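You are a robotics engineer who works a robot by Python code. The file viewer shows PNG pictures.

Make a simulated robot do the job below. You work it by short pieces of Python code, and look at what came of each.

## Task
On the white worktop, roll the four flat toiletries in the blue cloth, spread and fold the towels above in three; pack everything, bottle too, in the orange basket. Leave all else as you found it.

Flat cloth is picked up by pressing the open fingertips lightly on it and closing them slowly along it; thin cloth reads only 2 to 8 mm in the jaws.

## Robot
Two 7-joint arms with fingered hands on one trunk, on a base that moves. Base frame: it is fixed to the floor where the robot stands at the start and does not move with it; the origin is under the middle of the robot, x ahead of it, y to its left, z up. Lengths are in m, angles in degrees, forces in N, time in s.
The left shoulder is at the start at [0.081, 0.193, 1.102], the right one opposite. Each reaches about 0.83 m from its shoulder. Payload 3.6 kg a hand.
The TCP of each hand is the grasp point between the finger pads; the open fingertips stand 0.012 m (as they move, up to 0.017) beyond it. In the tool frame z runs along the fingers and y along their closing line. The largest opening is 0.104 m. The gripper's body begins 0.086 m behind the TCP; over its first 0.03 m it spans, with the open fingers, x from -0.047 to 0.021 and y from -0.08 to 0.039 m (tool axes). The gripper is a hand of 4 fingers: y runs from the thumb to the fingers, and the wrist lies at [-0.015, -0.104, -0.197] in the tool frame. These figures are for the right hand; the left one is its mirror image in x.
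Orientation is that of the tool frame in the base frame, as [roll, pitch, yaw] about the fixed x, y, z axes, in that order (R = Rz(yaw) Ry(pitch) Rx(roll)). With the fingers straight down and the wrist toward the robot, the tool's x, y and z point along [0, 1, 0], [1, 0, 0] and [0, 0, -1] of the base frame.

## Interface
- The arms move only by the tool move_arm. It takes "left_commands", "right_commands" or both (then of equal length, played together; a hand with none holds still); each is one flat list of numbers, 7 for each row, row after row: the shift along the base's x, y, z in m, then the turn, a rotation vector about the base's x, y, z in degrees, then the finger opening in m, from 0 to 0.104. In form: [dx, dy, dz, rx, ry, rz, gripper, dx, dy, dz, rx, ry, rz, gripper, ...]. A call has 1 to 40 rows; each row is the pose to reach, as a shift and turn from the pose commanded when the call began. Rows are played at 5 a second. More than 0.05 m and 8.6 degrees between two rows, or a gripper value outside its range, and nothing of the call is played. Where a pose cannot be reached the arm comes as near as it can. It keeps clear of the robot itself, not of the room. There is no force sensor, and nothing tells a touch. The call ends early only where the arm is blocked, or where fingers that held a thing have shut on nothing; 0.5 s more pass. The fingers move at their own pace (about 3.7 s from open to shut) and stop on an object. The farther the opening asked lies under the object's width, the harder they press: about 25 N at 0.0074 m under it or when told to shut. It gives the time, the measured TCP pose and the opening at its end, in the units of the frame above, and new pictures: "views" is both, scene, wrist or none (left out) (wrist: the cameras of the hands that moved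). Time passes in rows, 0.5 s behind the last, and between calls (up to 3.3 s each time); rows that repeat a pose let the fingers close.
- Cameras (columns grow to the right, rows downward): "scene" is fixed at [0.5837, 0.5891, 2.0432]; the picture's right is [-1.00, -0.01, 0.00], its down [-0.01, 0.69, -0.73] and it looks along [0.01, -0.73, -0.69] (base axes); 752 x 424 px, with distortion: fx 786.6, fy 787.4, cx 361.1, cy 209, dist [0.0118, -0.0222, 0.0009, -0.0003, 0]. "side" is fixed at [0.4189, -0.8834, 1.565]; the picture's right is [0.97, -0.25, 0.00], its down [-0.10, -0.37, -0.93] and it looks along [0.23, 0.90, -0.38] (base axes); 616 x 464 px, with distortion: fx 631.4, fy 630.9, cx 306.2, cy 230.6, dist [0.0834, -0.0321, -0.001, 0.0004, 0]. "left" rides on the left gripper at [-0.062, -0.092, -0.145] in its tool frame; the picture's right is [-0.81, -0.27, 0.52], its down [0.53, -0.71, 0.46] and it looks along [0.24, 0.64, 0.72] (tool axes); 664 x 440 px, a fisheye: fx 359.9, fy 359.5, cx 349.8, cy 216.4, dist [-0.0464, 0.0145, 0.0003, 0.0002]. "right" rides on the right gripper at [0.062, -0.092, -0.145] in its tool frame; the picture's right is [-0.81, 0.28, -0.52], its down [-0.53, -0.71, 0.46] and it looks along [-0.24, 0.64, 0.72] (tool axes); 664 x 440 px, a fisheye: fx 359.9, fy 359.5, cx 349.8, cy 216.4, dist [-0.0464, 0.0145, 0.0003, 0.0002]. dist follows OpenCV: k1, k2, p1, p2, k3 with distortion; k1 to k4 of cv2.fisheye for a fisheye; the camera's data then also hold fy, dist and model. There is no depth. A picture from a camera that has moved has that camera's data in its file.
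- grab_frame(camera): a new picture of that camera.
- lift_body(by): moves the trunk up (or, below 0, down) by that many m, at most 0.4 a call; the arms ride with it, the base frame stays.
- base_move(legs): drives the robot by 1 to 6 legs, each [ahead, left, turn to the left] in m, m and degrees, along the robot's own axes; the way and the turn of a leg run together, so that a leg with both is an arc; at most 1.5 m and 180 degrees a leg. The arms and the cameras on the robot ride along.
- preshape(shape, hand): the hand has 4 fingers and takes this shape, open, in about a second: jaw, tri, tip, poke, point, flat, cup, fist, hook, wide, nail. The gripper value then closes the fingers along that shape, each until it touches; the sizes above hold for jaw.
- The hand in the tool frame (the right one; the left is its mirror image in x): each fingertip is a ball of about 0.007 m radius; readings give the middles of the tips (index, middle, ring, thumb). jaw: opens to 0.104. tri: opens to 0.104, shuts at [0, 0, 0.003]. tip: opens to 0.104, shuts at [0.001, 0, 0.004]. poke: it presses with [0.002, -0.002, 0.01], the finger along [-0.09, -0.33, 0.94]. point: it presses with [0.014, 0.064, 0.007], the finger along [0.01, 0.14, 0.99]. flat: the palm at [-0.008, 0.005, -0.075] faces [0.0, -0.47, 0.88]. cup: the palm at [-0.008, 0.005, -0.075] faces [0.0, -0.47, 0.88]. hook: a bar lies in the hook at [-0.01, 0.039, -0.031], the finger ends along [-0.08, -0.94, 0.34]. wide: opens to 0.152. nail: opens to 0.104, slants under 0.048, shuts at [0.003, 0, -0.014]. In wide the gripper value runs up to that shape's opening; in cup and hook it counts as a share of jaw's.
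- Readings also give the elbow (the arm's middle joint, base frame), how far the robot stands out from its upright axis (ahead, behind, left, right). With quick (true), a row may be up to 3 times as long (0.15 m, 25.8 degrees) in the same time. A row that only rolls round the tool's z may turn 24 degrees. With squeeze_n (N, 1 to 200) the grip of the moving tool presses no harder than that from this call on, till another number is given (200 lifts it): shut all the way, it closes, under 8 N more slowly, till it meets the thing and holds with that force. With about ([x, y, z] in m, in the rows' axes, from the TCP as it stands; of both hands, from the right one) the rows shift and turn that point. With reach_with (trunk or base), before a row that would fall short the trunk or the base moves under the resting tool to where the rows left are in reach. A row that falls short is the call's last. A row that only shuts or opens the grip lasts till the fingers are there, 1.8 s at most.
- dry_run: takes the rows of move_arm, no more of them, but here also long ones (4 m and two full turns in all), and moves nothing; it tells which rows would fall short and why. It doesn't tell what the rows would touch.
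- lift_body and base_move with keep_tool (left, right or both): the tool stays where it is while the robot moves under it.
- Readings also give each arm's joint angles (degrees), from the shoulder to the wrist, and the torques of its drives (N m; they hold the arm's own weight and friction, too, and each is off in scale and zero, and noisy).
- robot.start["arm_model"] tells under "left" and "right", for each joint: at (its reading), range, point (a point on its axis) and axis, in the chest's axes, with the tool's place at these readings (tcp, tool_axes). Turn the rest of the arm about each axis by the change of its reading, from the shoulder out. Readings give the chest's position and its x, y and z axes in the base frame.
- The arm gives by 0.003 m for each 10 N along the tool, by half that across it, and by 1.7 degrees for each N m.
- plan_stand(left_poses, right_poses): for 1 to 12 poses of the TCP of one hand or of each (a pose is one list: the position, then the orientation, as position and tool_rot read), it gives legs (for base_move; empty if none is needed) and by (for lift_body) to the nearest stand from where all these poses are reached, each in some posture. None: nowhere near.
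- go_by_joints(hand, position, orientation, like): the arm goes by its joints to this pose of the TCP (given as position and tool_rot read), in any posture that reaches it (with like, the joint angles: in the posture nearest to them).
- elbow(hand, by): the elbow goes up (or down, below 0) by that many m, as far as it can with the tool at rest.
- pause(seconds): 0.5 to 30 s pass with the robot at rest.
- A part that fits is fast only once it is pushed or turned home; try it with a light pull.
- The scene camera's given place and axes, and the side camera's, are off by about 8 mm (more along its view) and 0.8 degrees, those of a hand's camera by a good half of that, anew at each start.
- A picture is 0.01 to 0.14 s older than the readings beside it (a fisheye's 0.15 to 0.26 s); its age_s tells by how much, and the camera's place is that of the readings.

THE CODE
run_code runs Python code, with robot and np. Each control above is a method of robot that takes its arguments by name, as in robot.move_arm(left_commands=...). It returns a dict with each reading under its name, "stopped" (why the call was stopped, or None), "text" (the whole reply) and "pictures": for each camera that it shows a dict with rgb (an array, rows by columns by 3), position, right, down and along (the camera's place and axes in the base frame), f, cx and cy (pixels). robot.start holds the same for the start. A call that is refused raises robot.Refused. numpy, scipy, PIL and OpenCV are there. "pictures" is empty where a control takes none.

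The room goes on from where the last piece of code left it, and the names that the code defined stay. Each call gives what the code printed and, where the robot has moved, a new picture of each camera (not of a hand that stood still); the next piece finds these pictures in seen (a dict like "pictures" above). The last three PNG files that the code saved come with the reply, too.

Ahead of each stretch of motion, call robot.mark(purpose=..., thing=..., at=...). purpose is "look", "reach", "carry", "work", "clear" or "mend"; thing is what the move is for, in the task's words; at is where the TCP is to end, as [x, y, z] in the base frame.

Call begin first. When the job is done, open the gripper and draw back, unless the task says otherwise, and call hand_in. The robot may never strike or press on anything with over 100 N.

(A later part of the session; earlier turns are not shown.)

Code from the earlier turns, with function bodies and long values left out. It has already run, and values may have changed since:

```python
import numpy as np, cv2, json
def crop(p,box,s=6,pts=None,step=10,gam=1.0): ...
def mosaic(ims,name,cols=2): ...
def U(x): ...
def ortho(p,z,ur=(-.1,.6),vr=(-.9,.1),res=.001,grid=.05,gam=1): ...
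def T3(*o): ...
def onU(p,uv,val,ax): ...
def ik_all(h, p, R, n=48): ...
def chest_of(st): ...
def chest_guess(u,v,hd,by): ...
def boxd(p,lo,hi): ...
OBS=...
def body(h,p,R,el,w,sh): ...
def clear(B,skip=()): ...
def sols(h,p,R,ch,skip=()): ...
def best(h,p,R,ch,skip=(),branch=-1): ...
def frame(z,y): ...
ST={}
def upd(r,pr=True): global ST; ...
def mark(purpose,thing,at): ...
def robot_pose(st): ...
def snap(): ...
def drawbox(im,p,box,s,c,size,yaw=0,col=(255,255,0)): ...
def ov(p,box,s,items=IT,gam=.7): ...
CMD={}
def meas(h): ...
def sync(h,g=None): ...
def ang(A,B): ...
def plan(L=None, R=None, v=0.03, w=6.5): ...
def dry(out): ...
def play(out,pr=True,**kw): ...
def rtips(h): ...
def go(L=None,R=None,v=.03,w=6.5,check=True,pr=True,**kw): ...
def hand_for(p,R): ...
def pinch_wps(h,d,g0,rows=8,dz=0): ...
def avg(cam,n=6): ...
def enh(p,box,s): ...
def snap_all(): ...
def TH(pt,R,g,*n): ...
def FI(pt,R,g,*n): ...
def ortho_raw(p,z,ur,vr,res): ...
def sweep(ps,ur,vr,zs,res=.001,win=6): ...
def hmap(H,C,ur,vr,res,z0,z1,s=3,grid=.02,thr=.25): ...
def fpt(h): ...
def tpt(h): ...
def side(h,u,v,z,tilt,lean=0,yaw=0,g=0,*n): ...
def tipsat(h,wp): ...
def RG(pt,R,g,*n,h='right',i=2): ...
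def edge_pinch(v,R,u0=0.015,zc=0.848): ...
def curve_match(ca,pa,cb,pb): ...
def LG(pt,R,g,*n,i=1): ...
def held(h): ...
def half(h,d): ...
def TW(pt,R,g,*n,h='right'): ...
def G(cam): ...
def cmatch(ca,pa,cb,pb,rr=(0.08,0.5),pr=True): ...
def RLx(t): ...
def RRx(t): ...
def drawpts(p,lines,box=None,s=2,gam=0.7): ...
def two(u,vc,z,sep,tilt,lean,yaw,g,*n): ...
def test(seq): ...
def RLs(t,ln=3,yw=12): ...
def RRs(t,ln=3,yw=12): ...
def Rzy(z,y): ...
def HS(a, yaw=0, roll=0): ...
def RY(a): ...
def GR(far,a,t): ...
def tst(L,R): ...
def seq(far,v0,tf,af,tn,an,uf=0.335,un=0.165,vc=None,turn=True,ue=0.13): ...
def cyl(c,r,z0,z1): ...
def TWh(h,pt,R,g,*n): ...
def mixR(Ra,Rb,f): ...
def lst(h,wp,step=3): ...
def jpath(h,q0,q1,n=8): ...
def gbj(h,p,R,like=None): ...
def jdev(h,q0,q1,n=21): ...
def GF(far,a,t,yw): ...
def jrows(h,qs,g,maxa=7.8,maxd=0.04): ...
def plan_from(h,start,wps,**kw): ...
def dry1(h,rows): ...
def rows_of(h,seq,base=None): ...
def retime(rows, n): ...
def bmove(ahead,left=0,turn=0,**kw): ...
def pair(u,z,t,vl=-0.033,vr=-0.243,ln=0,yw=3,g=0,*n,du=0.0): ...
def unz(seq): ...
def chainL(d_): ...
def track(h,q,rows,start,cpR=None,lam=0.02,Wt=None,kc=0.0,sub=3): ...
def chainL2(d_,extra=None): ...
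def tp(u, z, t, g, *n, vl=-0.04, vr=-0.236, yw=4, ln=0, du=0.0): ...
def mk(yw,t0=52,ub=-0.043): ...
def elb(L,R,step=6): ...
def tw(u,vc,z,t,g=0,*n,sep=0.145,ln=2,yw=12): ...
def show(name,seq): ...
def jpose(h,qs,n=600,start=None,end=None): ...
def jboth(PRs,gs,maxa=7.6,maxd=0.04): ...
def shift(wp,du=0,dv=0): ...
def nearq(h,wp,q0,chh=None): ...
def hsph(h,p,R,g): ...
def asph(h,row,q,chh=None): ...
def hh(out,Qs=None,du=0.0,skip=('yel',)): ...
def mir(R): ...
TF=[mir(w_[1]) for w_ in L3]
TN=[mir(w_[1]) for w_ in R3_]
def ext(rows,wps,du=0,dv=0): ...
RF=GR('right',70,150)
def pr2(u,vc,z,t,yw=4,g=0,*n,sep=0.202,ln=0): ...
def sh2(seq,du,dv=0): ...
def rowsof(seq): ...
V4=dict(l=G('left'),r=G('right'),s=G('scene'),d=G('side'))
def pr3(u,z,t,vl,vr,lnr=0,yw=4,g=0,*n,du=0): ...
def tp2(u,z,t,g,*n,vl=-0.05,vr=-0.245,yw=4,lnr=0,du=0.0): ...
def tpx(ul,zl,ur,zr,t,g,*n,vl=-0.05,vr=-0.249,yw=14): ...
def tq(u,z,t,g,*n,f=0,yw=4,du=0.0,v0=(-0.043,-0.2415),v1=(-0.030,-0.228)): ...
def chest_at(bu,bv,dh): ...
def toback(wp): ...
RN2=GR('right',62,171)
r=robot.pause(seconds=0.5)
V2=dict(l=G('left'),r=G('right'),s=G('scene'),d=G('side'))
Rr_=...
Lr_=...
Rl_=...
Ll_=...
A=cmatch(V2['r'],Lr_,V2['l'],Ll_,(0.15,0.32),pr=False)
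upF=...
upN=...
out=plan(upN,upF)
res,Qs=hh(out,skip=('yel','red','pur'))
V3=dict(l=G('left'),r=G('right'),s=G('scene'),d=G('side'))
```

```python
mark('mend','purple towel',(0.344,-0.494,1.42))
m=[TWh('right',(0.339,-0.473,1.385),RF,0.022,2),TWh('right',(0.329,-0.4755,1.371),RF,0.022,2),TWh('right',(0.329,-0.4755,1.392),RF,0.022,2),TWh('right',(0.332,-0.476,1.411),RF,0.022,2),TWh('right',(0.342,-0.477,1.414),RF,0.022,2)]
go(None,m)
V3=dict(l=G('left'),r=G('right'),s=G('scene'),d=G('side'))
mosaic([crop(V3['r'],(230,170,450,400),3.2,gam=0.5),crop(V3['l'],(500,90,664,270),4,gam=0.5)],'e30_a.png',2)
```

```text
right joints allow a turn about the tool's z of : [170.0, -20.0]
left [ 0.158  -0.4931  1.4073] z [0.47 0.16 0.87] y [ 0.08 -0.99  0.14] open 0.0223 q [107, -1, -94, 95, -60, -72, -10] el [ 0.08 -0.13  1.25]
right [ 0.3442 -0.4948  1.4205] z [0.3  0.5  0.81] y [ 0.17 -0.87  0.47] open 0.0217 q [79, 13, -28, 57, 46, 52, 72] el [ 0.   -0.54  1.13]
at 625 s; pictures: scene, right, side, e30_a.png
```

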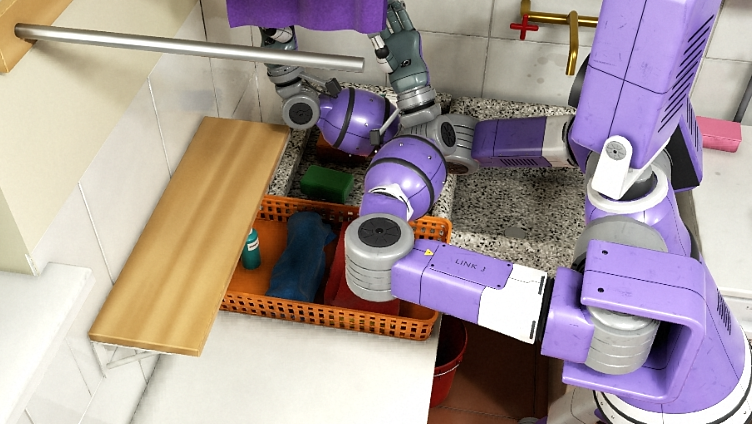

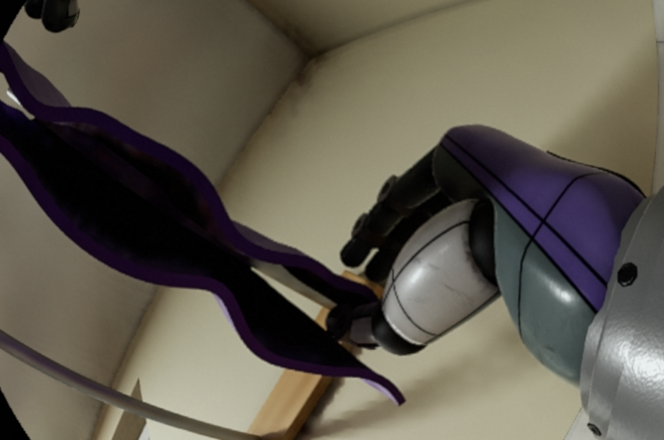

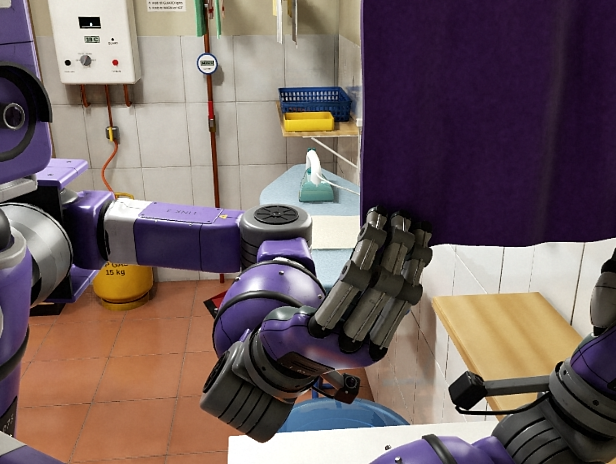

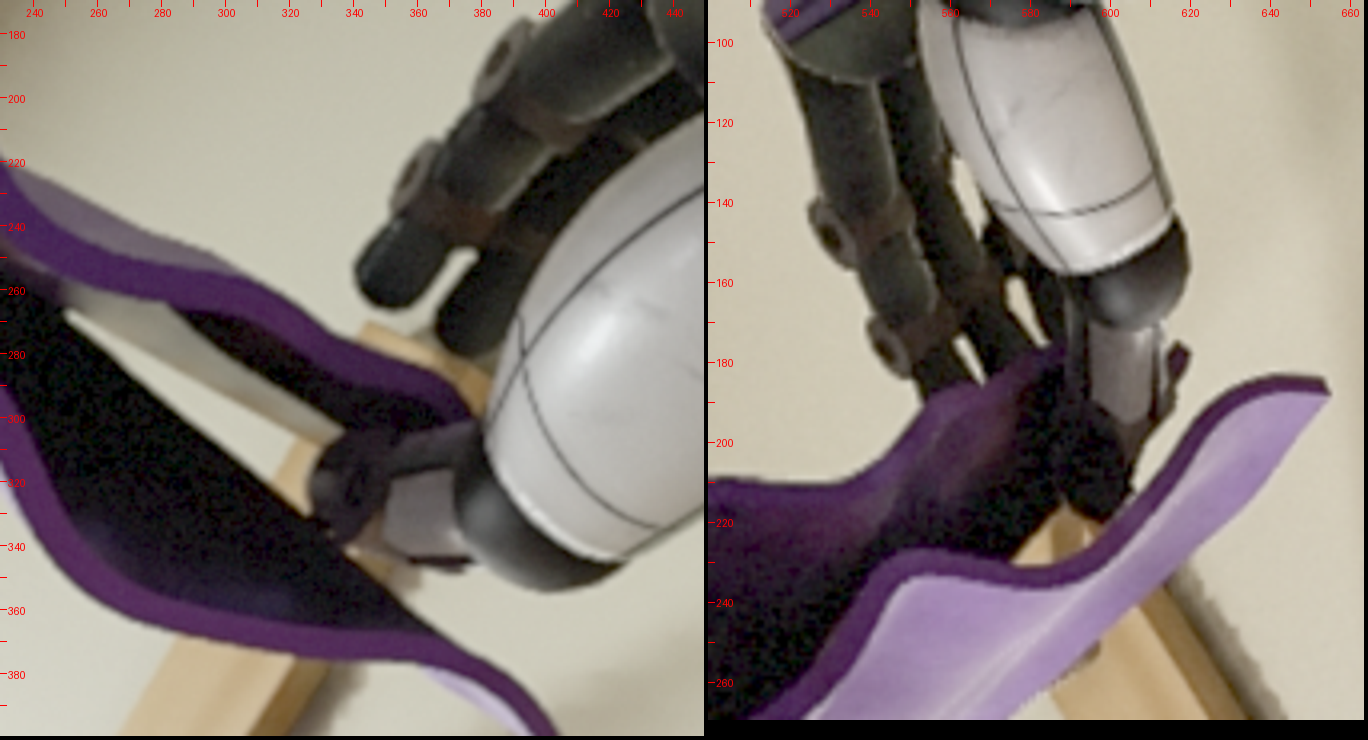

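```python
mark('reach','purple towel',(0.343,-0.485,1.417))
clF=[TWh('right',(0.343,-0.477,1.414),RF,0.0,5),TWh('right',(0.343,-0.477,1.414),RF,0.0,2)]
clN=[TWh('left',(0.158,-0.477,1.408),RN2,0.0,5),TWh('left',(0.158,-0.477,1.408),RN2,0.0,2)]
go(clN,clF,squeeze_n=18)
print(held('left'),held('right'))
TN2=[mixR(RN2,TN[1],0.5)]+TN[1:]
turnF=[(p,R_,0) for p,R_ in zip([(0.302,-0.530,1.426),(0.238,-0.554,1.442),(0.161,-0.565,1.455),(0.09,-0.568,1.46)],TF)]
turnN=[(p,R_,0) for p,R_ in zip([(0.125,-0.465,1.42),(0.10,-0.425,1.44),(0.09,-0.39,1.455),(0.09,-0.378,1.46)],TN2)]
out=plan(turnN,turnF,v=0.025)
print([round(float(np.linalg.norm(a[0]-b[0])),3) for a,b in zip(out['left'],out['right'])])
OBS['rod']=([0.097,-0.487,1.568],[0.5,-0.463,1.592]); OBS['rod2']=([0.097,-0.297,1.568],[0.5,-0.273,1.592]); OBS['spray']=([0.07,-0.81,0.87],[0.18,-0.72,1.045])
res,Qs=hh(out,skip=('yel','red','pur'))
for r_ in res[::2]: print([float(x) if not isinstance(x,str) else x for x in r_],Qs['left'][r_[0]].round().astype(int),Qs['right'][r_[0]].round().astype(int))
print(dry(out).split('left fingertips')[0][:400])
```

```text
left joints allow a turn about the tool's z of : [90.0, -20.0]
right joints allow a turn about the tool's z of : [170.0, -20.0]
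left [ 0.1568 -0.4852  1.4066] z [0.47 0.16 0.87] y [ 0.08 -0.99  0.14] open 0.0 q [106, 0, -94, 97, -60, -72, -11] el [ 0.08 -0.13  1.25]
right [ 0.3433 -0.485   1.4153] z [0.3  0.5  0.81] y [ 0.17 -0.87  0.47] open 0.0 q [78, 12, -28, 58, 46, 52, 71] el [ 0.   -0.53  1.13]
0.012 0.0133
[0.186, 0.186, 0.187, 0.188, 0.189, 0.189, 0.189, 0.189, 0.189, 0.189, 0.188, 0.189, 0.189, 0.19, 0.189, 0.187, 0.187, 0.189, 0.19]
[0.0, 0.024, 0.138, 'rod', 0.053, 'shelf'] [105  -1 -93  95 -63 -73  -5] [ 78  13 -29  58  45  53  69]
[2.0, 0.031, 0.132, 'rod', 0.066, 'shelf'] [103  -3 -92  95 -69 -78   3] [ 76  18 -27  64  43  51  66]
[4.0, 0.041, 0.125, 'rod', 0.086, 'shelf'] [102  -5 -90  95 -74 -82  10] [ 73  24 -26  70  42  48  62]
[6.0, 0.048, 0.12, 'rod', 0.099, 'spray'] [100  -6 -88  95 -78 -86  17] [ 69  28 -22  79  41  44  54]
[8.0, 0.04, 0.119, 'rod', 0.09, 'spray'] [ 99  -8 -86  96 -81 -91  23] [ 65  33 -18  88  40  38  46]
[10.0, 0.031, 0.116, 'rod', 0.09, 'spray'] [ 99  -7 -84 100 -81 -93  29] [ 59  36 -12  97  40  31  38]
[12.0, 0.031, 0.115, 'rod', 0.102, 'spray'] [ 98  -6 -81 106 -80 -93  35] [ 53  37  -4 108  40  21  29]
[14.0, 0.03, 0.117, 'rod', 0.119, 'rod'] [ 96  -4 -78 111 -77 -93  41] [ 48  36   5 118  38  11  23]
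[16.0, 0.034, 0.109, 'rod2', 0.105, 'sink'] [ 95  -1 -76 119 -71 -90  47] [ 43  31  16 131  35  -5  18]
[18.0, 0.042, 0.106, 'rod2', 0.095, 'sink'] [ 94   2 -72 125 -65 -87  53] [ 42  27  21 140  30 -19  16]
every row is in reach
at 628 s; pictures: scene, right, left, side
```

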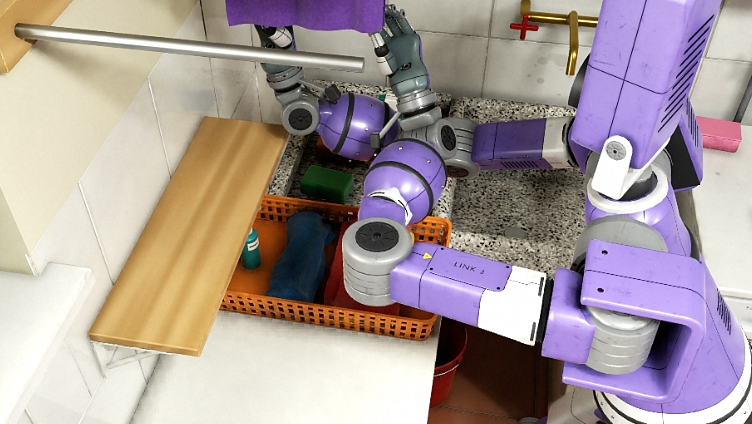

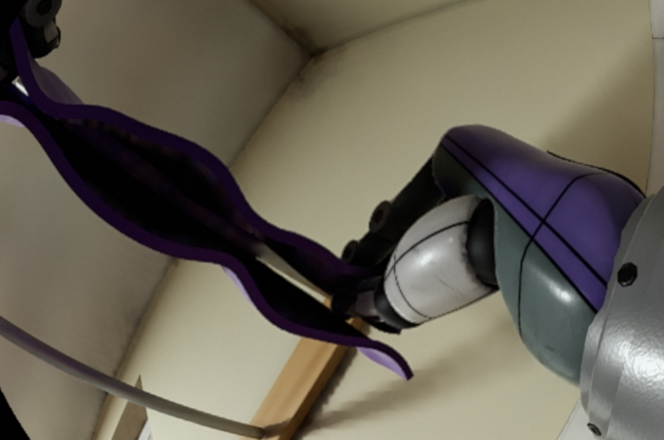

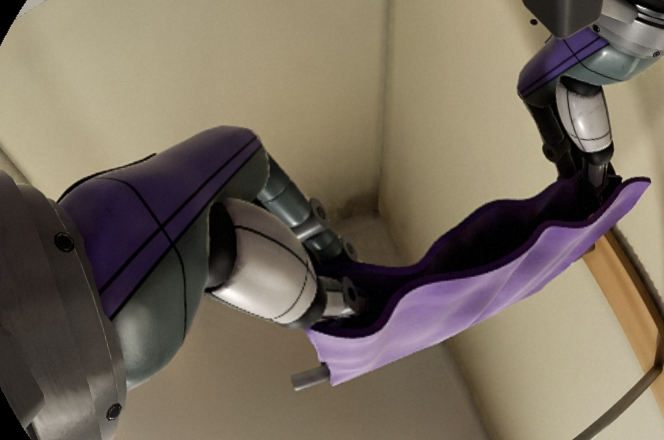

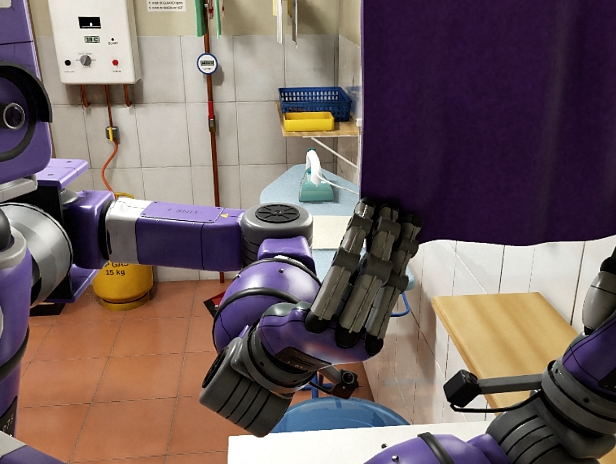

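```python
mark('carry','purple towel',(0.09,-0.568,1.46))
play(out)
print(held('left'),held('right'))
```

```text
left joints allow a turn about the tool's z of : [100.0, -70.0]
right joints allow a turn about the tool's z of : [10.0, -230.0]
left [ 0.0891 -0.3774  1.46  ] z [ 0.93 -0.1   0.34] y [-0.34  0.04  0.94] open 0.0 q [99, 4, -76, 125, -63, -92, 56] el [ 0.08 -0.11  1.21]
right [ 0.0897 -0.5681  1.4602] z [0.93 0.1  0.35] y [-0.35 -0.03  0.94] open 0.0 q [42, 26, 21, 140, 32, -19, 13] el [-0.15 -0.61  1.02]
0.0114 0.0111
at 632 s; pictures: scene, right, left, side
```

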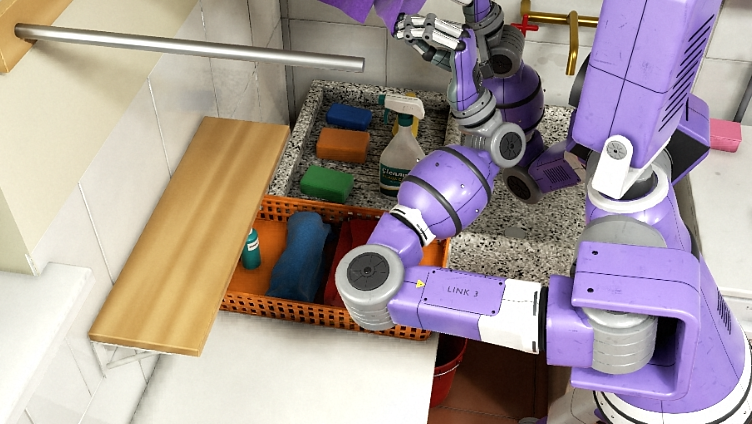

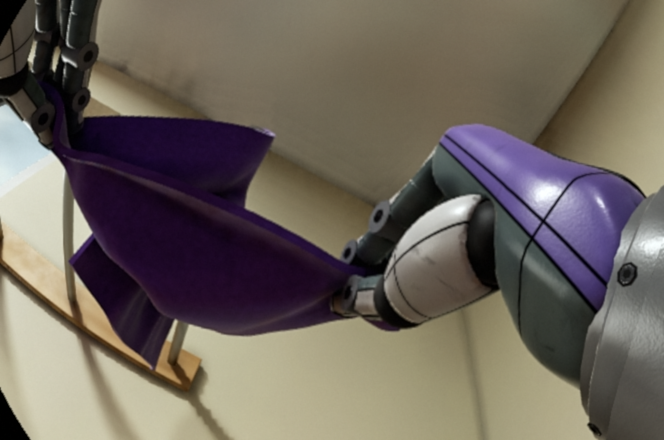

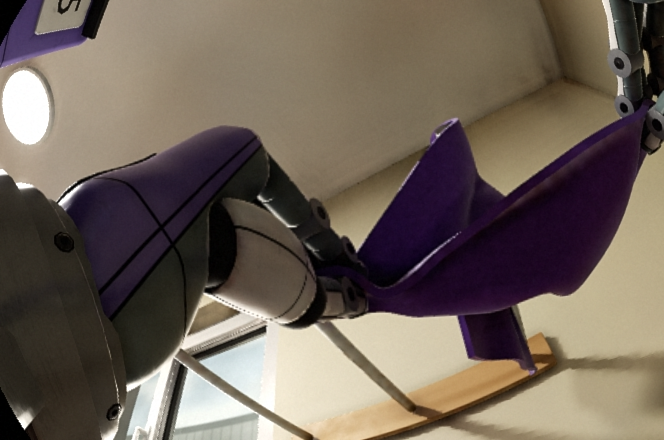

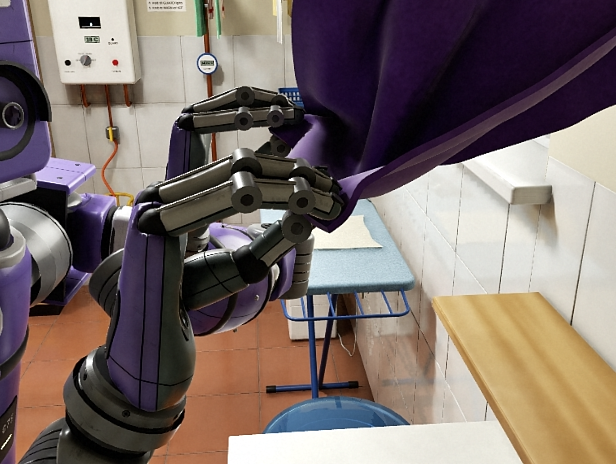

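```python
for uv in [(707,293),(695,323),(650,420),(752,300)]:
    print(uv,[onU(V4['s'],uv,z,2).round(3).tolist() for z in (0.85,)], onU(V4['s'],uv,-0.5,0).round(3), onU(V4['s'],uv,-0.48,0).round(3))
print(ST['stands out'])
S0=robot.start['pictures']
mosaic([crop(S0['scene'],(0,0,752,424),1.3,gam=0.8,step=50),crop(G('scene'),(500,250,752,424),3,gam=0.6)],'e31_a.png',2)
```

```text
(707, 293) [[-0.51, -0.511, 0.85]] [-0.5   -0.489  0.874] [-0.48  -0.444  0.923]
(695, 323) [[-0.478, -0.432, 0.85]] [-0.5   -0.481  0.792] [-0.48  -0.436  0.845]
(650, 420) [[-0.378, -0.205, 0.85]] [-0.5   -0.477  0.439] [-0.48  -0.433  0.506]
(752, 300) [[-0.593, -0.509, 0.85]] [-0.5   -0.33   1.045] [-0.48  -0.292  1.087]
[0.43, 0.26, 0.26, 0.41]
at 633 s; pictures: e31_a.png
```

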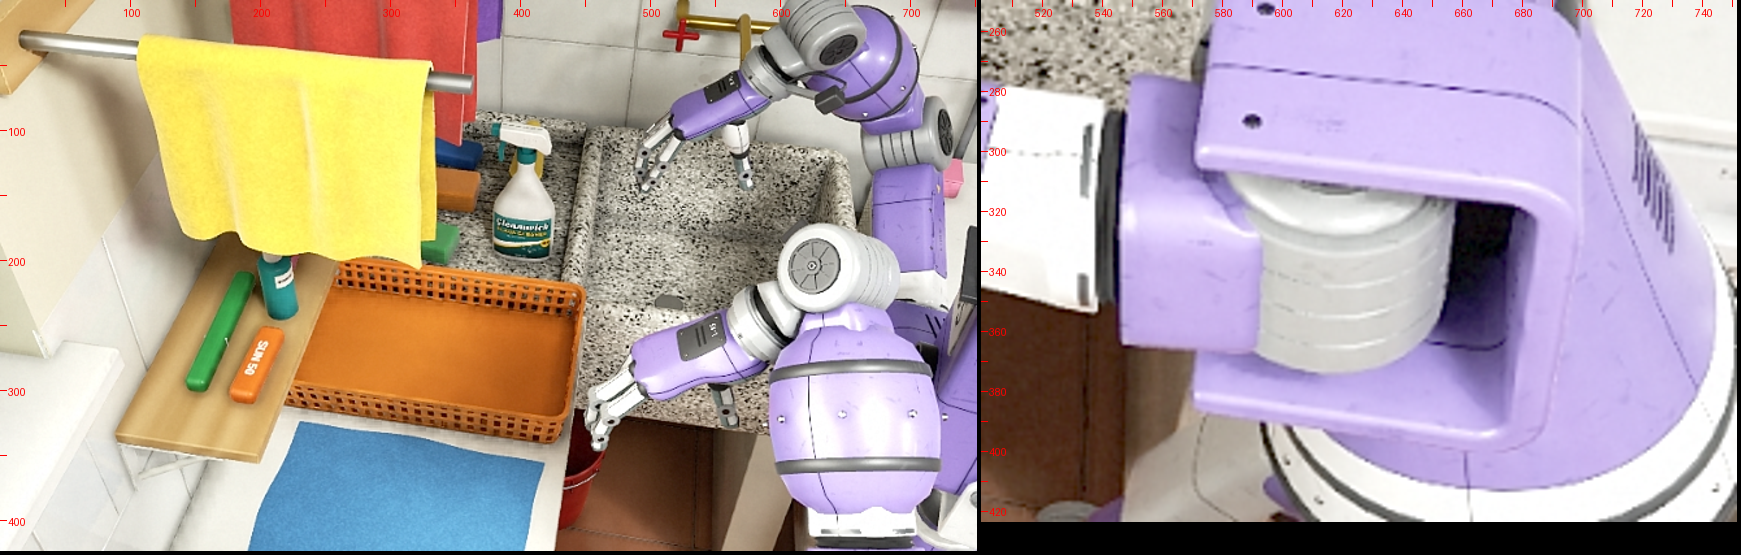

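```python
mark('carry','purple towel',(-0.16,-0.44,1.46))
r=robot.base_move(legs=[[-0.130,0.080,6.0],[-0.132,0.0,0.0]]); upd(r)
for h in ('left','right'): sync(h,0)
x,y,hd=r['robot x, y, heading']; print('base',np.round(U(np.array([x,y,0]))[:2],4),hd,r['stopped'],held('left'),held('right'))
```

```text
left [-0.1523 -0.2486  1.4598] z [0.94 0.   0.34] y [-0.34  0.    0.94] open 0.0 q [99, 4, -76, 125, -62, -92, 56] el [-0.19  0.02  1.21]
right [-0.1319 -0.4376  1.4594] z [0.92 0.19 0.34] y [-0.33 -0.07  0.94] open 0.0 q [43, 26, 21, 140, 32, -19, 13] el [-0.36 -0.5   1.02]
base [-0.5402 -0.1636] -10.4 None 0.0114 0.0111
at 637 s; pictures: scene, right, left, side
```

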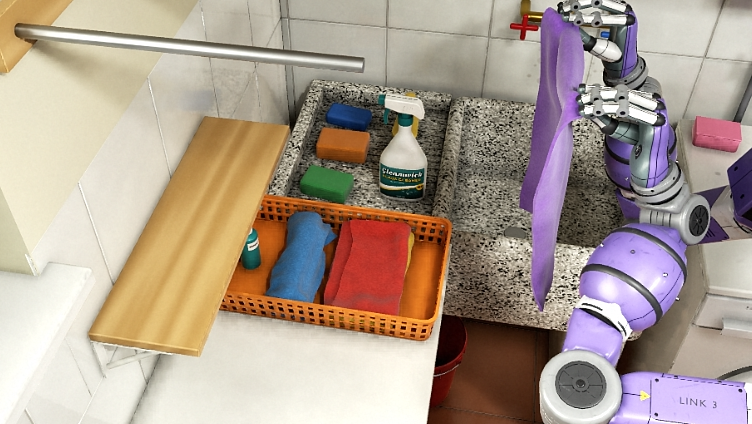

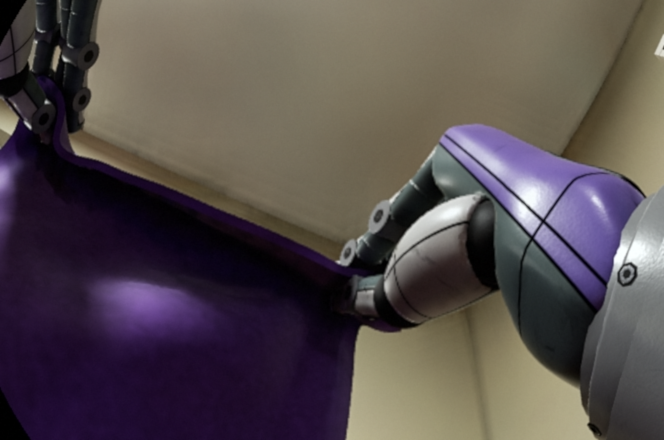

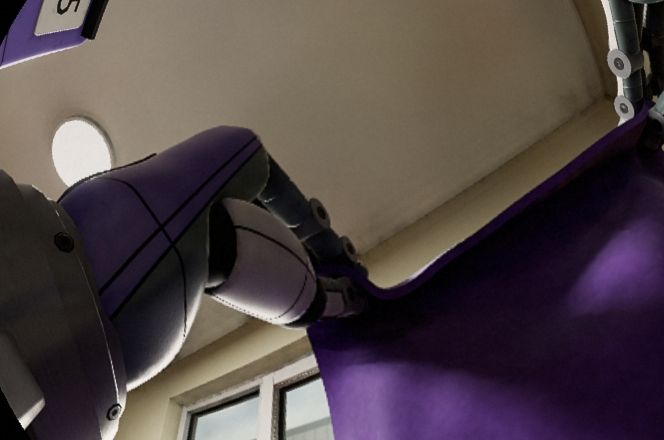

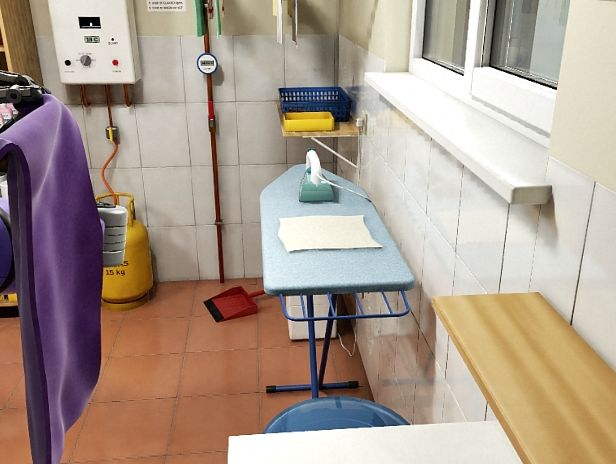

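```python
k=dict(sep=0.190)
for uu in (0,0.006,0.012):
    d1=[pr2(-0.085+uu,-0.275,1.40,96,7,**k),pr2(-0.045+uu,-0.19,1.30,74,8,**k),pr2(-0.03+uu,-0.152,1.17,50,8,**k),pr2(-0.03+uu,-0.15,1.06,38,6,**k)]
    d2=[pr2(-0.015,-0.15,0.925,30,4,**k)]
    lay=[pr2(0.29,-0.15,0.885,16,3,**k),pr2(0.345,-0.15,0.864,5,3,**k)]
    t_=tst(*unz(d1+d2+sh2(lay,-0.253))); print(t_[:200])
    if 'every row' in t_: break
else: raise Exception('none')
out=plan(*unz(d1+d2),v=0.026); res,Qs=hh(out,skip=('yel','red','pur','table'))
print([[float(x) if not isinstance(x,str) else x for x in r_] for r_ in res[::3]])
mark('work','purple towel',(0.35,-0.245,0.857))
go(*unz(d1+d2),v=0.026)
V4=dict(l=G('left'),r=G('right'),s=G('scene'),d=G('side'))
```

```text
right hand would fall short: row 4, 5, 6, 7, 8, 9, 10, 11, 12 (row 4: joint 4 at its end (1 is at the shoulder); short by 0.034 m and 6.0 degrees; another posture of the arm reaches the last pose; wit
every row is in reach 
[[0.0, 0.044, 0.256, 'rod2', 0.103, 'sink'], [3.0, 0.051, 0.239, 'rod2', 0.113, 'sink'], [6.0, 0.059, 0.265, 'rod2', 0.134, 'sink'], [9.0, 0.065, 0.312, 'rod2', 0.158, 'sink'], [12.0, 0.069, 0.351, 'rod2', 0.172, 'sink'], [15.0, 0.069, 0.345, 'shelf', 0.18, 'sink'], [18.0, 0.063, 0.319, 'basket', 0.178, 'sink'], [21.0, 0.054, 0.278, 'basket', 0.154, 'basket'], [24.0, 0.047, 0.242, 'basket', 0.075, 'basket'], [27.0, 0.041, 0.232, 'basket', 0.032, 'basket']]
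left joints allow a turn about the tool's z of : [90.0, -130.0]
right joints allow a turn about the tool's z of : [20.0, -290.0]
left [-0.0162 -0.0545  0.9243] z [ 0.5  -0.03 -0.87] y [ 0.86 -0.06  0.5 ] open 0.0 q [61, 45, -77, 116, -15, -65, 85] el [-0.33  0.23  1.09]
right [-0.0167 -0.2447  0.9252] z [ 0.5   0.03 -0.87] y [0.86 0.06 0.5 ] open 0.0 q [24, 12, -26, 114, -17, -53, 31] el [-0.44 -0.41  0.96]
at 649 s; pictures: scene, right, left, side
```

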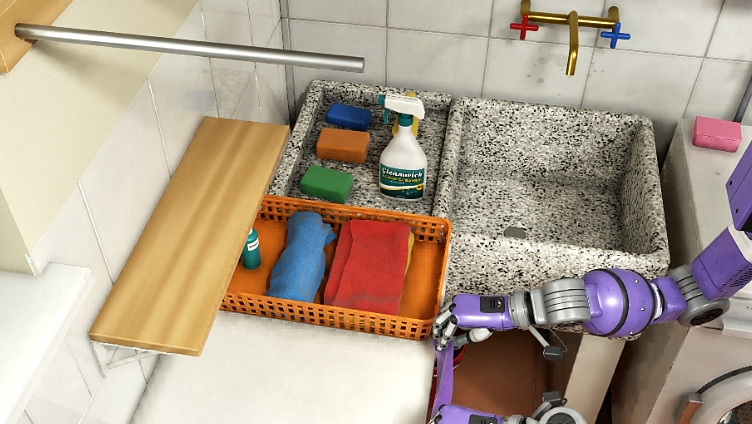

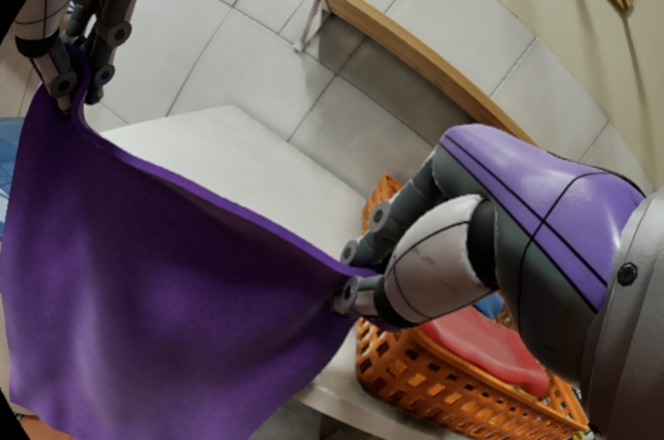

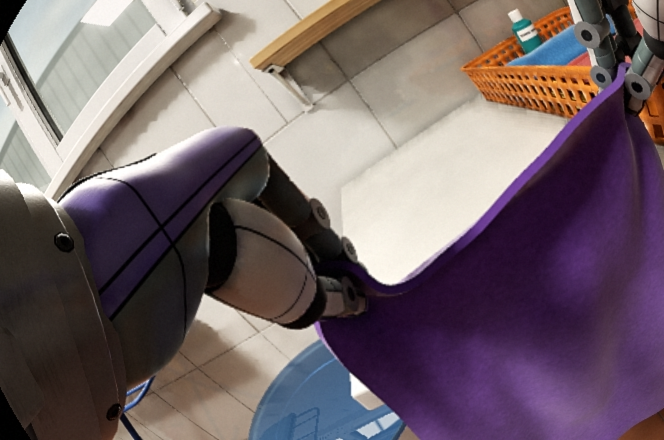

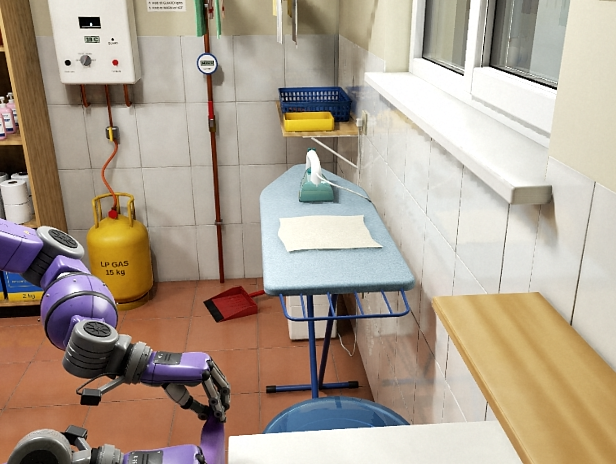

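```python
print('right edge',[onU(V4['r'],a,-0.01,0).round(3).tolist() for a in [(352,330),(297,393),(250,438)]])
print('left edge',[onU(V4['l'],a,-0.01,0).round(3).tolist() for a in [(318,330),(360,380),(402,420)]])
out=plan(*unz(sh2(lay,-0.253))); res,Qs=hh(out,du=0.253,skip=('yel','red','pur','table'))
print([[float(x) if not isinstance(x,str) else x for x in r_] for r_ in res])
P_,r_=asph('right',out['right'][0],Qs['right'][0]); print((boxd(P_+[0.253,0,0],[0.0,-0.58,0.84],[0.455,-0.29,0.90])-r_).round(3))
```

```text
right edge [[-0.01, -0.264, 0.897], [-0.01, -0.269, 0.827], [-0.01, -0.272, 0.744]]
left edge [[-0.01, -0.024, 0.906], [-0.01, -0.018, 0.856], [-0.01, -0.015, 0.798]]
[[0.0, 0.038, 0.116, 'shelf', 0.024, 'basket'], [1.0, 0.035, 0.109, 'shelf', 0.019, 'basket'], [2.0, 0.032, 0.107, 'shelf', 0.017, 'basket'], [3.0, 0.031, 0.091, 'shelf', 0.018, 'basket'], [4.0, 0.03, 0.06, 'shelf', 0.014, 'basket']]
[0.102 0.087 0.125 0.124 0.07  0.062 0.057 0.053 0.03  0.063 0.082 0.046
 0.019 0.03  0.038 0.042 0.051 0.064 0.242 0.179 0.127 0.084 0.05  0.055
 0.089]
at 649 s; pictures: none, as the robot has not moved
```

```python
r=bmove(0.250,0.010)
VC=-0.141
lay=[pr2(0.29,VC,0.885,16,3,**k),pr2(0.338,VC,0.865,5,3,**k)]
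go(*unz(lay))
for h in ('left','right'): print(h,(meas(h)[0]-CMD[h][0]).round(4))
ps=G('scene'); pd=G('side'); pl=G('left'); pr_=G('right')
mosaic([ortho(ps,0.845,(-0.1,0.45),(-0.4,0.05),0.0008,gam=0.8),crop(pd,(150,380,500,464),2.5)],'e32_a.png',2)
```

```text
left [ 0.235  -0.0523  0.9247] z [ 0.5  -0.04 -0.87] y [ 0.86 -0.06  0.5 ] open 0.0 q [61, 45, -77, 116, -15, -65, 85] el [-0.08  0.24  1.09]
right [ 0.2337 -0.2422  0.9247] z [ 0.5   0.03 -0.87] y [0.86 0.05 0.5 ] open 0.0 q [24, 12, -26, 114, -17, -53, 31] el [-0.2  -0.4   0.96]
base [-0.294  -0.1554] -10.6
left joints allow a turn about the tool's z of : [30.0, -80.0]
right joints allow a turn about the tool's z of : [70.0, -70.0]
left [ 0.3379 -0.0463  0.8652] z [ 0.09 -0.   -1.  ] y [ 0.99 -0.05  0.09] open 0.0 q [78, 29, -78, 75, 30, -52, 59] el [0.   0.16 1.12]
right [ 0.3381 -0.2357  0.8656] z [ 0.09  0.   -1.  ] y [0.99 0.05 0.09] open 0.0 q [57, 9, -36, 71, 9, -62, 30] el [-0.04 -0.39  1.03]
left [-0.0001 -0.0003  0.0002]
right [0.0001 0.0003 0.0006]
at 654 s; pictures: scene, right, left, side, e32_a.png
```

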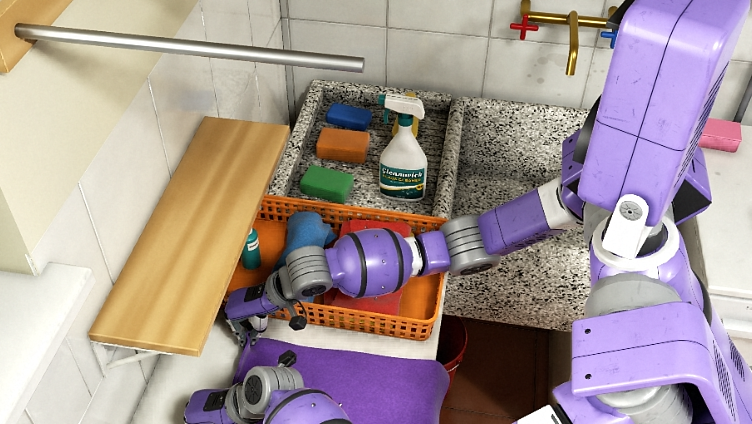

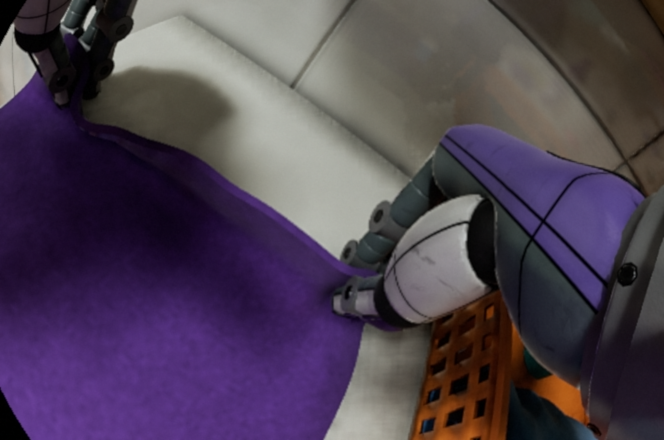

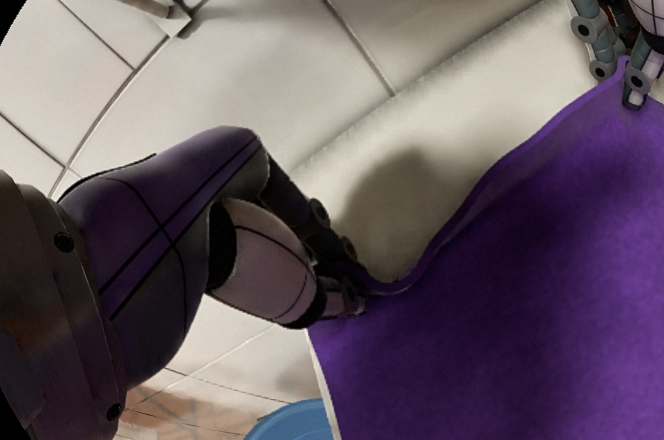

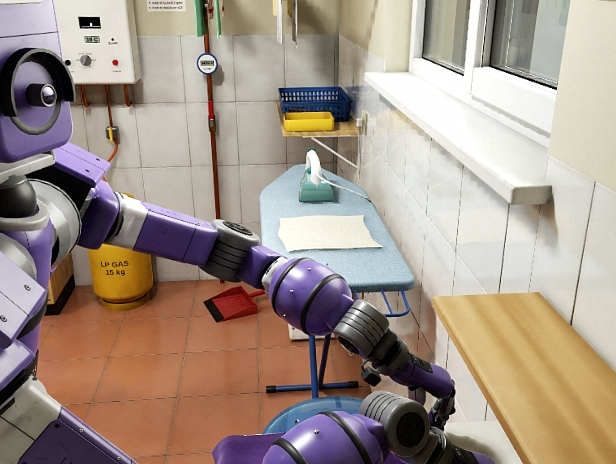

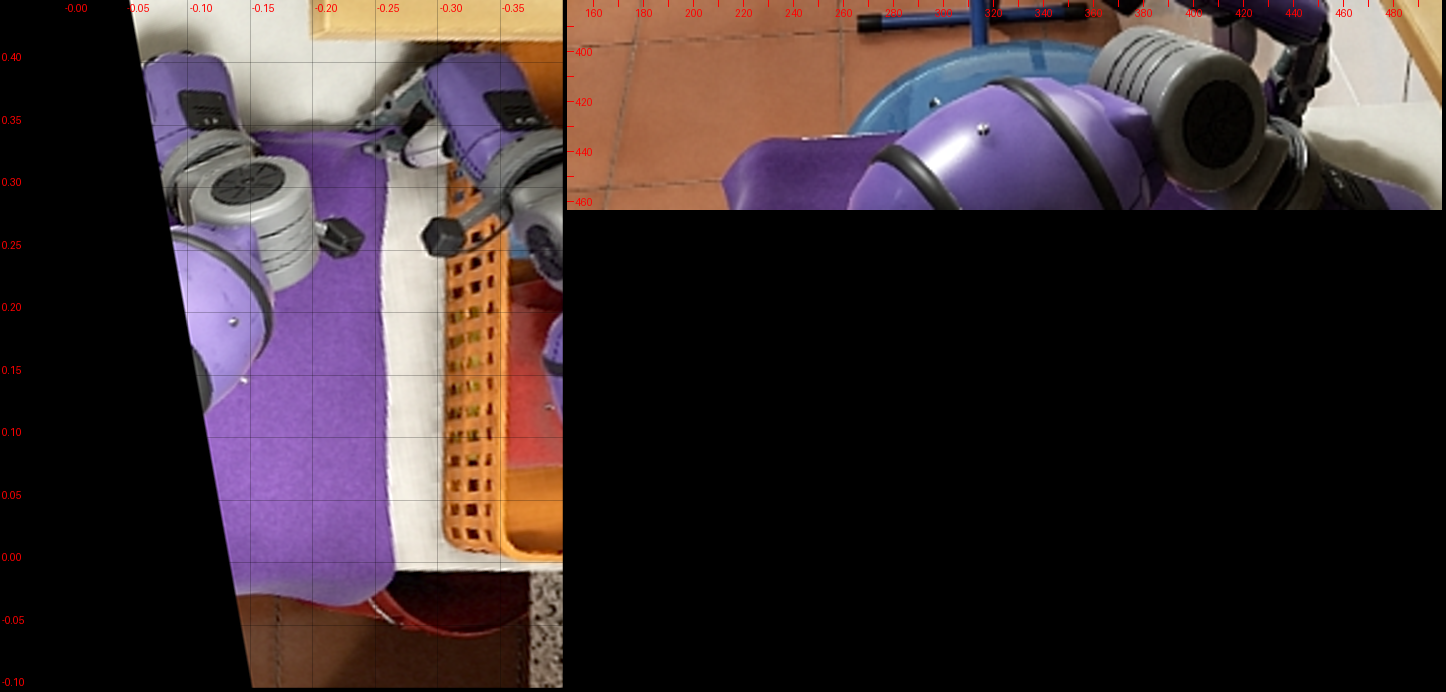

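```python
vl,vr=-0.046,-0.236
dn=[pr3(0.353,0.857,3,vl,vr,0,3,0,2)]
ff=[pr3(0.338,.895,12,vl,vr),pr3(0.294,.927,24,vl-0.001,vr-0.001),pr3(0.241,.937,34,vl-0.002,vr-0.002),pr3(0.194,.921,42,vl-0.003,vr-0.003,-2),pr3(0.163,.89,45,vl-0.003,vr-0.003,-2),pr3(0.149,.864,45,vl-0.003,vr-0.003,-2)]
out=plan(*unz(dn+ff)); res,Qs=hh(out,skip=('yel','red','pur','table')); print([[float(x) if not isinstance(x,str) else x for x in r_] for r_ in res[::2]])
go(*unz(dn),pr=False)
mark('work','purple towel',(0.149,-0.239,0.864))
go(*unz(ff),v=0.026)
print(held('left'),held('right'))
ps=G('scene'); pd=G('side'); pl=G('left'); pr_=G('right')
mosaic([ortho(ps,0.85,(-0.1,0.35),(-0.4,0.05),0.0007,gam=0.8),crop(pd,(150,380,500,464),2.5)],'e33_a.png',2)
```

```text
[[0.0, 0.029, 0.058, 'shelf', 0.021, 'basket'], [2.0, 0.032, 0.065, 'shelf', 0.026, 'basket'], [4.0, 0.038, 0.072, 'shelf', 0.03, 'basket'], [6.0, 0.04, 0.094, 'shelf', 0.04, 'basket'], [8.0, 0.039, 0.14, 'shelf', 0.039, 'basket'], [10.0, 0.037, 0.183, 'basket', 0.027, 'basket'], [12.0, 0.038, 0.182, 'basket', 0.008, 'basket']]
left joints allow a turn about the tool's z of : [30.0, -70.0]
right joints allow a turn about the tool's z of : [60.0, -60.0]
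left joints allow a turn about the tool's z of : [120.0, -170.0]
right joints allow a turn about the tool's z of : [10.0, -310.0]
left [ 0.1487 -0.049   0.8649] z [ 0.71 -0.05 -0.71] y [ 0.7  -0.05  0.71] open 0.0 q [42, 45, -84, 113, -58, -71, 106] el [-0.14  0.24  1.04]
right [ 0.1486 -0.2389  0.8645] z [ 0.71  0.02 -0.71] y [0.71 0.05 0.71] open 0.0 q [3, 14, -30, 111, -69, -30, 74] el [-0.31 -0.41  0.96]
0.0116 0.0111
at 659 s; pictures: scene, right, left, side, e33_a.png
```

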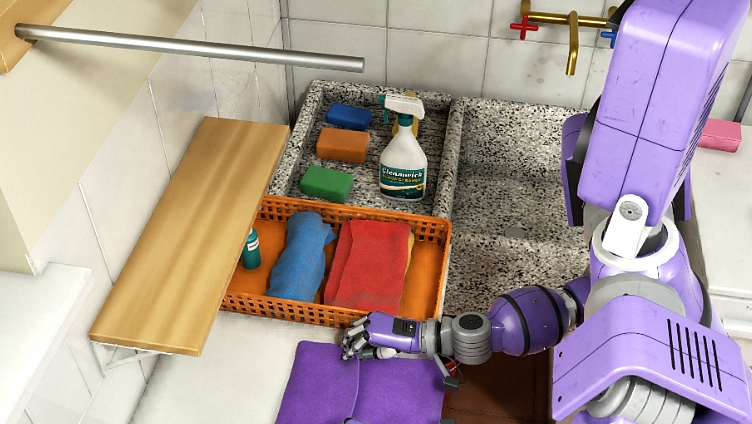

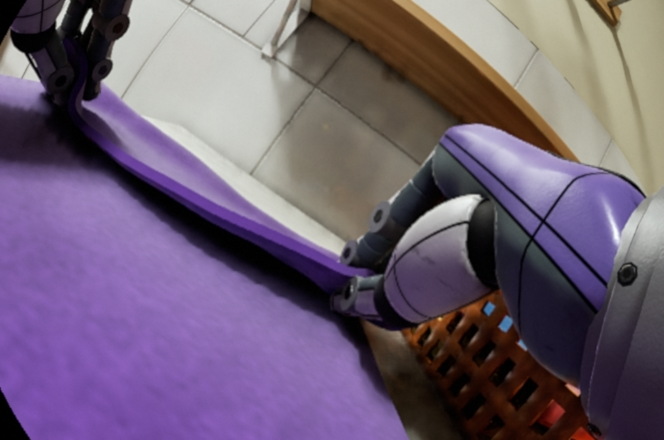

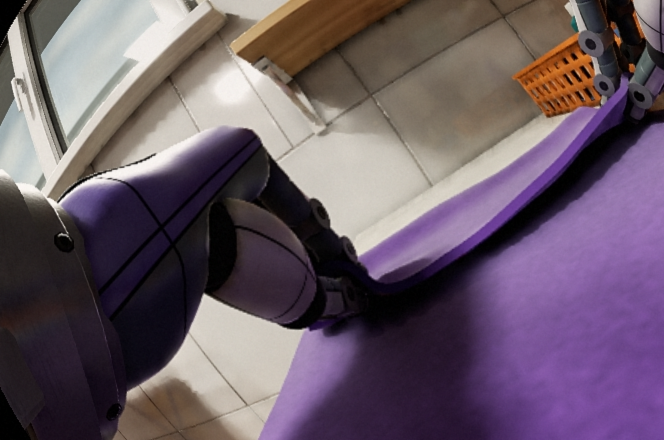

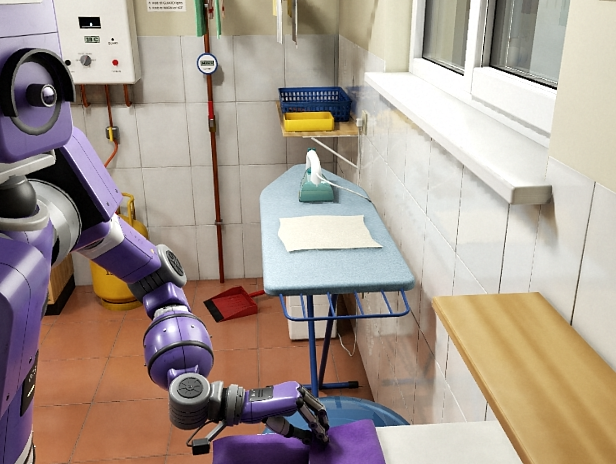

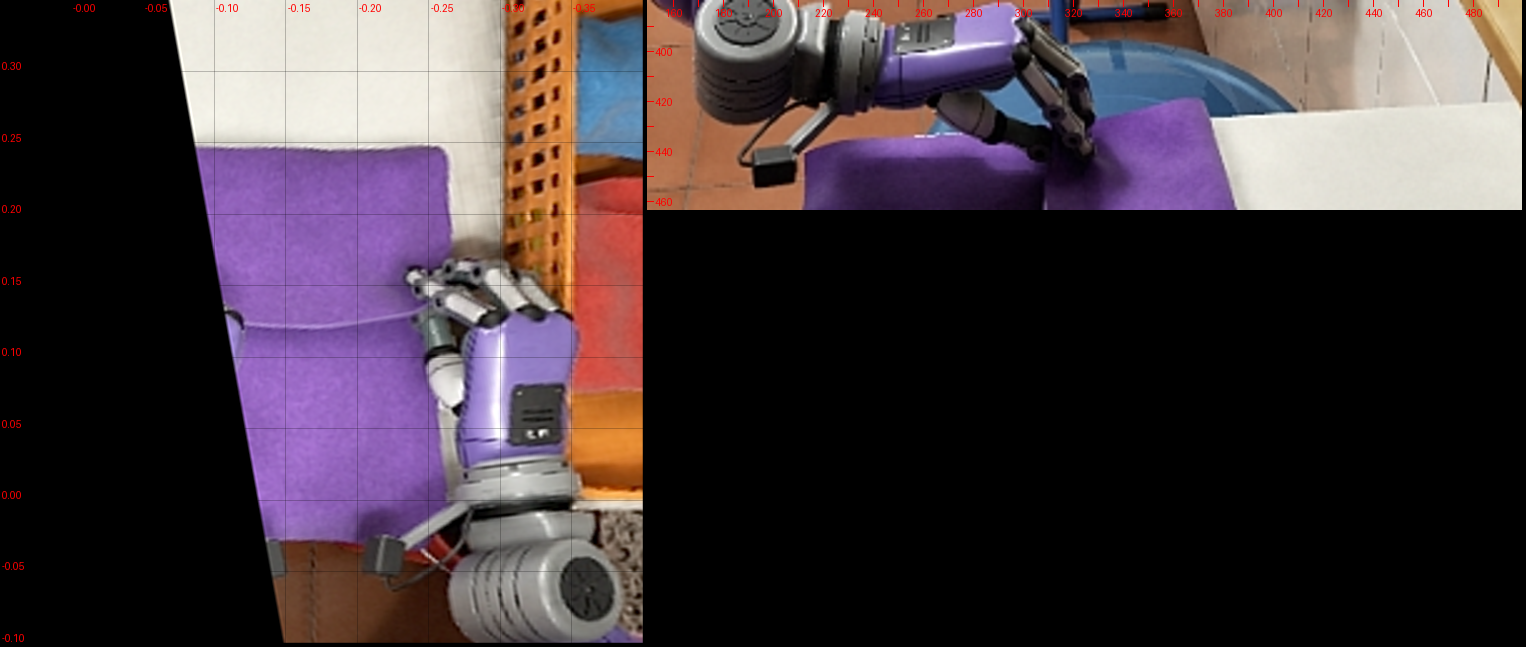

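```python
print(rtips('left')[3].round(4),rtips('right')[3].round(4))
rel=[tp2(0.145,0.859,45,0.024,4,vl=-0.049,vr=-0.239,yw=4,lnr=-2),tp2(0.108,0.860,45,0.032,2,vl=-0.048,vr=-0.238,yw=4,lnr=-2)]
app=[tp2(0.04,0.872,48,0.04,vl=-0.042,vr=-0.236,yw=9,lnr=-1),tp2(-0.046,0.868,55,0.04,vl=-0.036,vr=-0.233,yw=14)]
kk=dict(vl=-0.036,vr=-0.233)
pin=[tpx(-0.046,0.836,-0.045,0.836,55,0.04,2,**kk),tpx(-0.037,0.817,-0.036,0.817,55,0.04,2,**kk),tpx(-0.016,0.818,-0.016,0.818,55,0.038,2,**kk),tpx(-0.015,0.833,-0.015,0.833,55,0.02,3,**kk),
     tpx(-0.0142,0.842,-0.0142,0.842,55,0.006,3,**kk),tpx(-0.012,0.849,-0.012,0.849,55,0,2,**kk),tpx(-0.012,0.851,-0.012,0.851,55,0,2,**kk)]
t_=tst(*unz(rel+app+pin)); print(t_)
assert 'every row' in t_
mark('clear','purple towel',(0.123,-0.237,0.875))
go(*unz(rel),pr=False)
mark('reach','purple towel',(-0.033,-0.23,0.893))
go(*unz(app))
ps=G('scene'); pd=G('side'); pl=G('left'); pr_=G('right')
mosaic([ortho(ps,0.85,(-0.1,0.35),(-0.4,0.05),0.0007,gam=0.8),crop(pd,(150,380,420,464),2.5),crop(pl,(320,300,470,430),4,gam=0.6),crop(pr_,(10,130,150,280),4,gam=0.6),crop(pl,(560,130,664,270),4,gam=0.6),crop(pr_,(220,320,390,430),4,gam=0.6)],'e34_a.png',2)
```

```text
[ 0.1459 -0.0489  0.8566] [ 0.1457 -0.2389  0.8556]
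every row is in reach 
left joints allow a turn about the tool's z of : [300.0, -160.0]
right joints allow a turn about the tool's z of : [10.0, -300.0]
left joints allow a turn about the tool's z of : [90.0, -10.0]
right joints allow a turn about the tool's z of : [0.0, -100.0]
left [-0.0332 -0.039   0.8929] z [ 0.79 -0.2  -0.57] y [ 0.56 -0.14  0.82] open 0.04 q [26, 56, -98, 123, -95, -83, 114] el [-0.22  0.28  1.06]
right [-0.0338 -0.2293  0.8933] z [ 0.79  0.2  -0.57] y [0.56 0.14 0.82] open 0.0397 q [-20, 35, -42, 122, -118, -43, 120] el [-0.4  -0.51  1.04]
at 662 s; pictures: scene, right, left, side, e34_a.png
```

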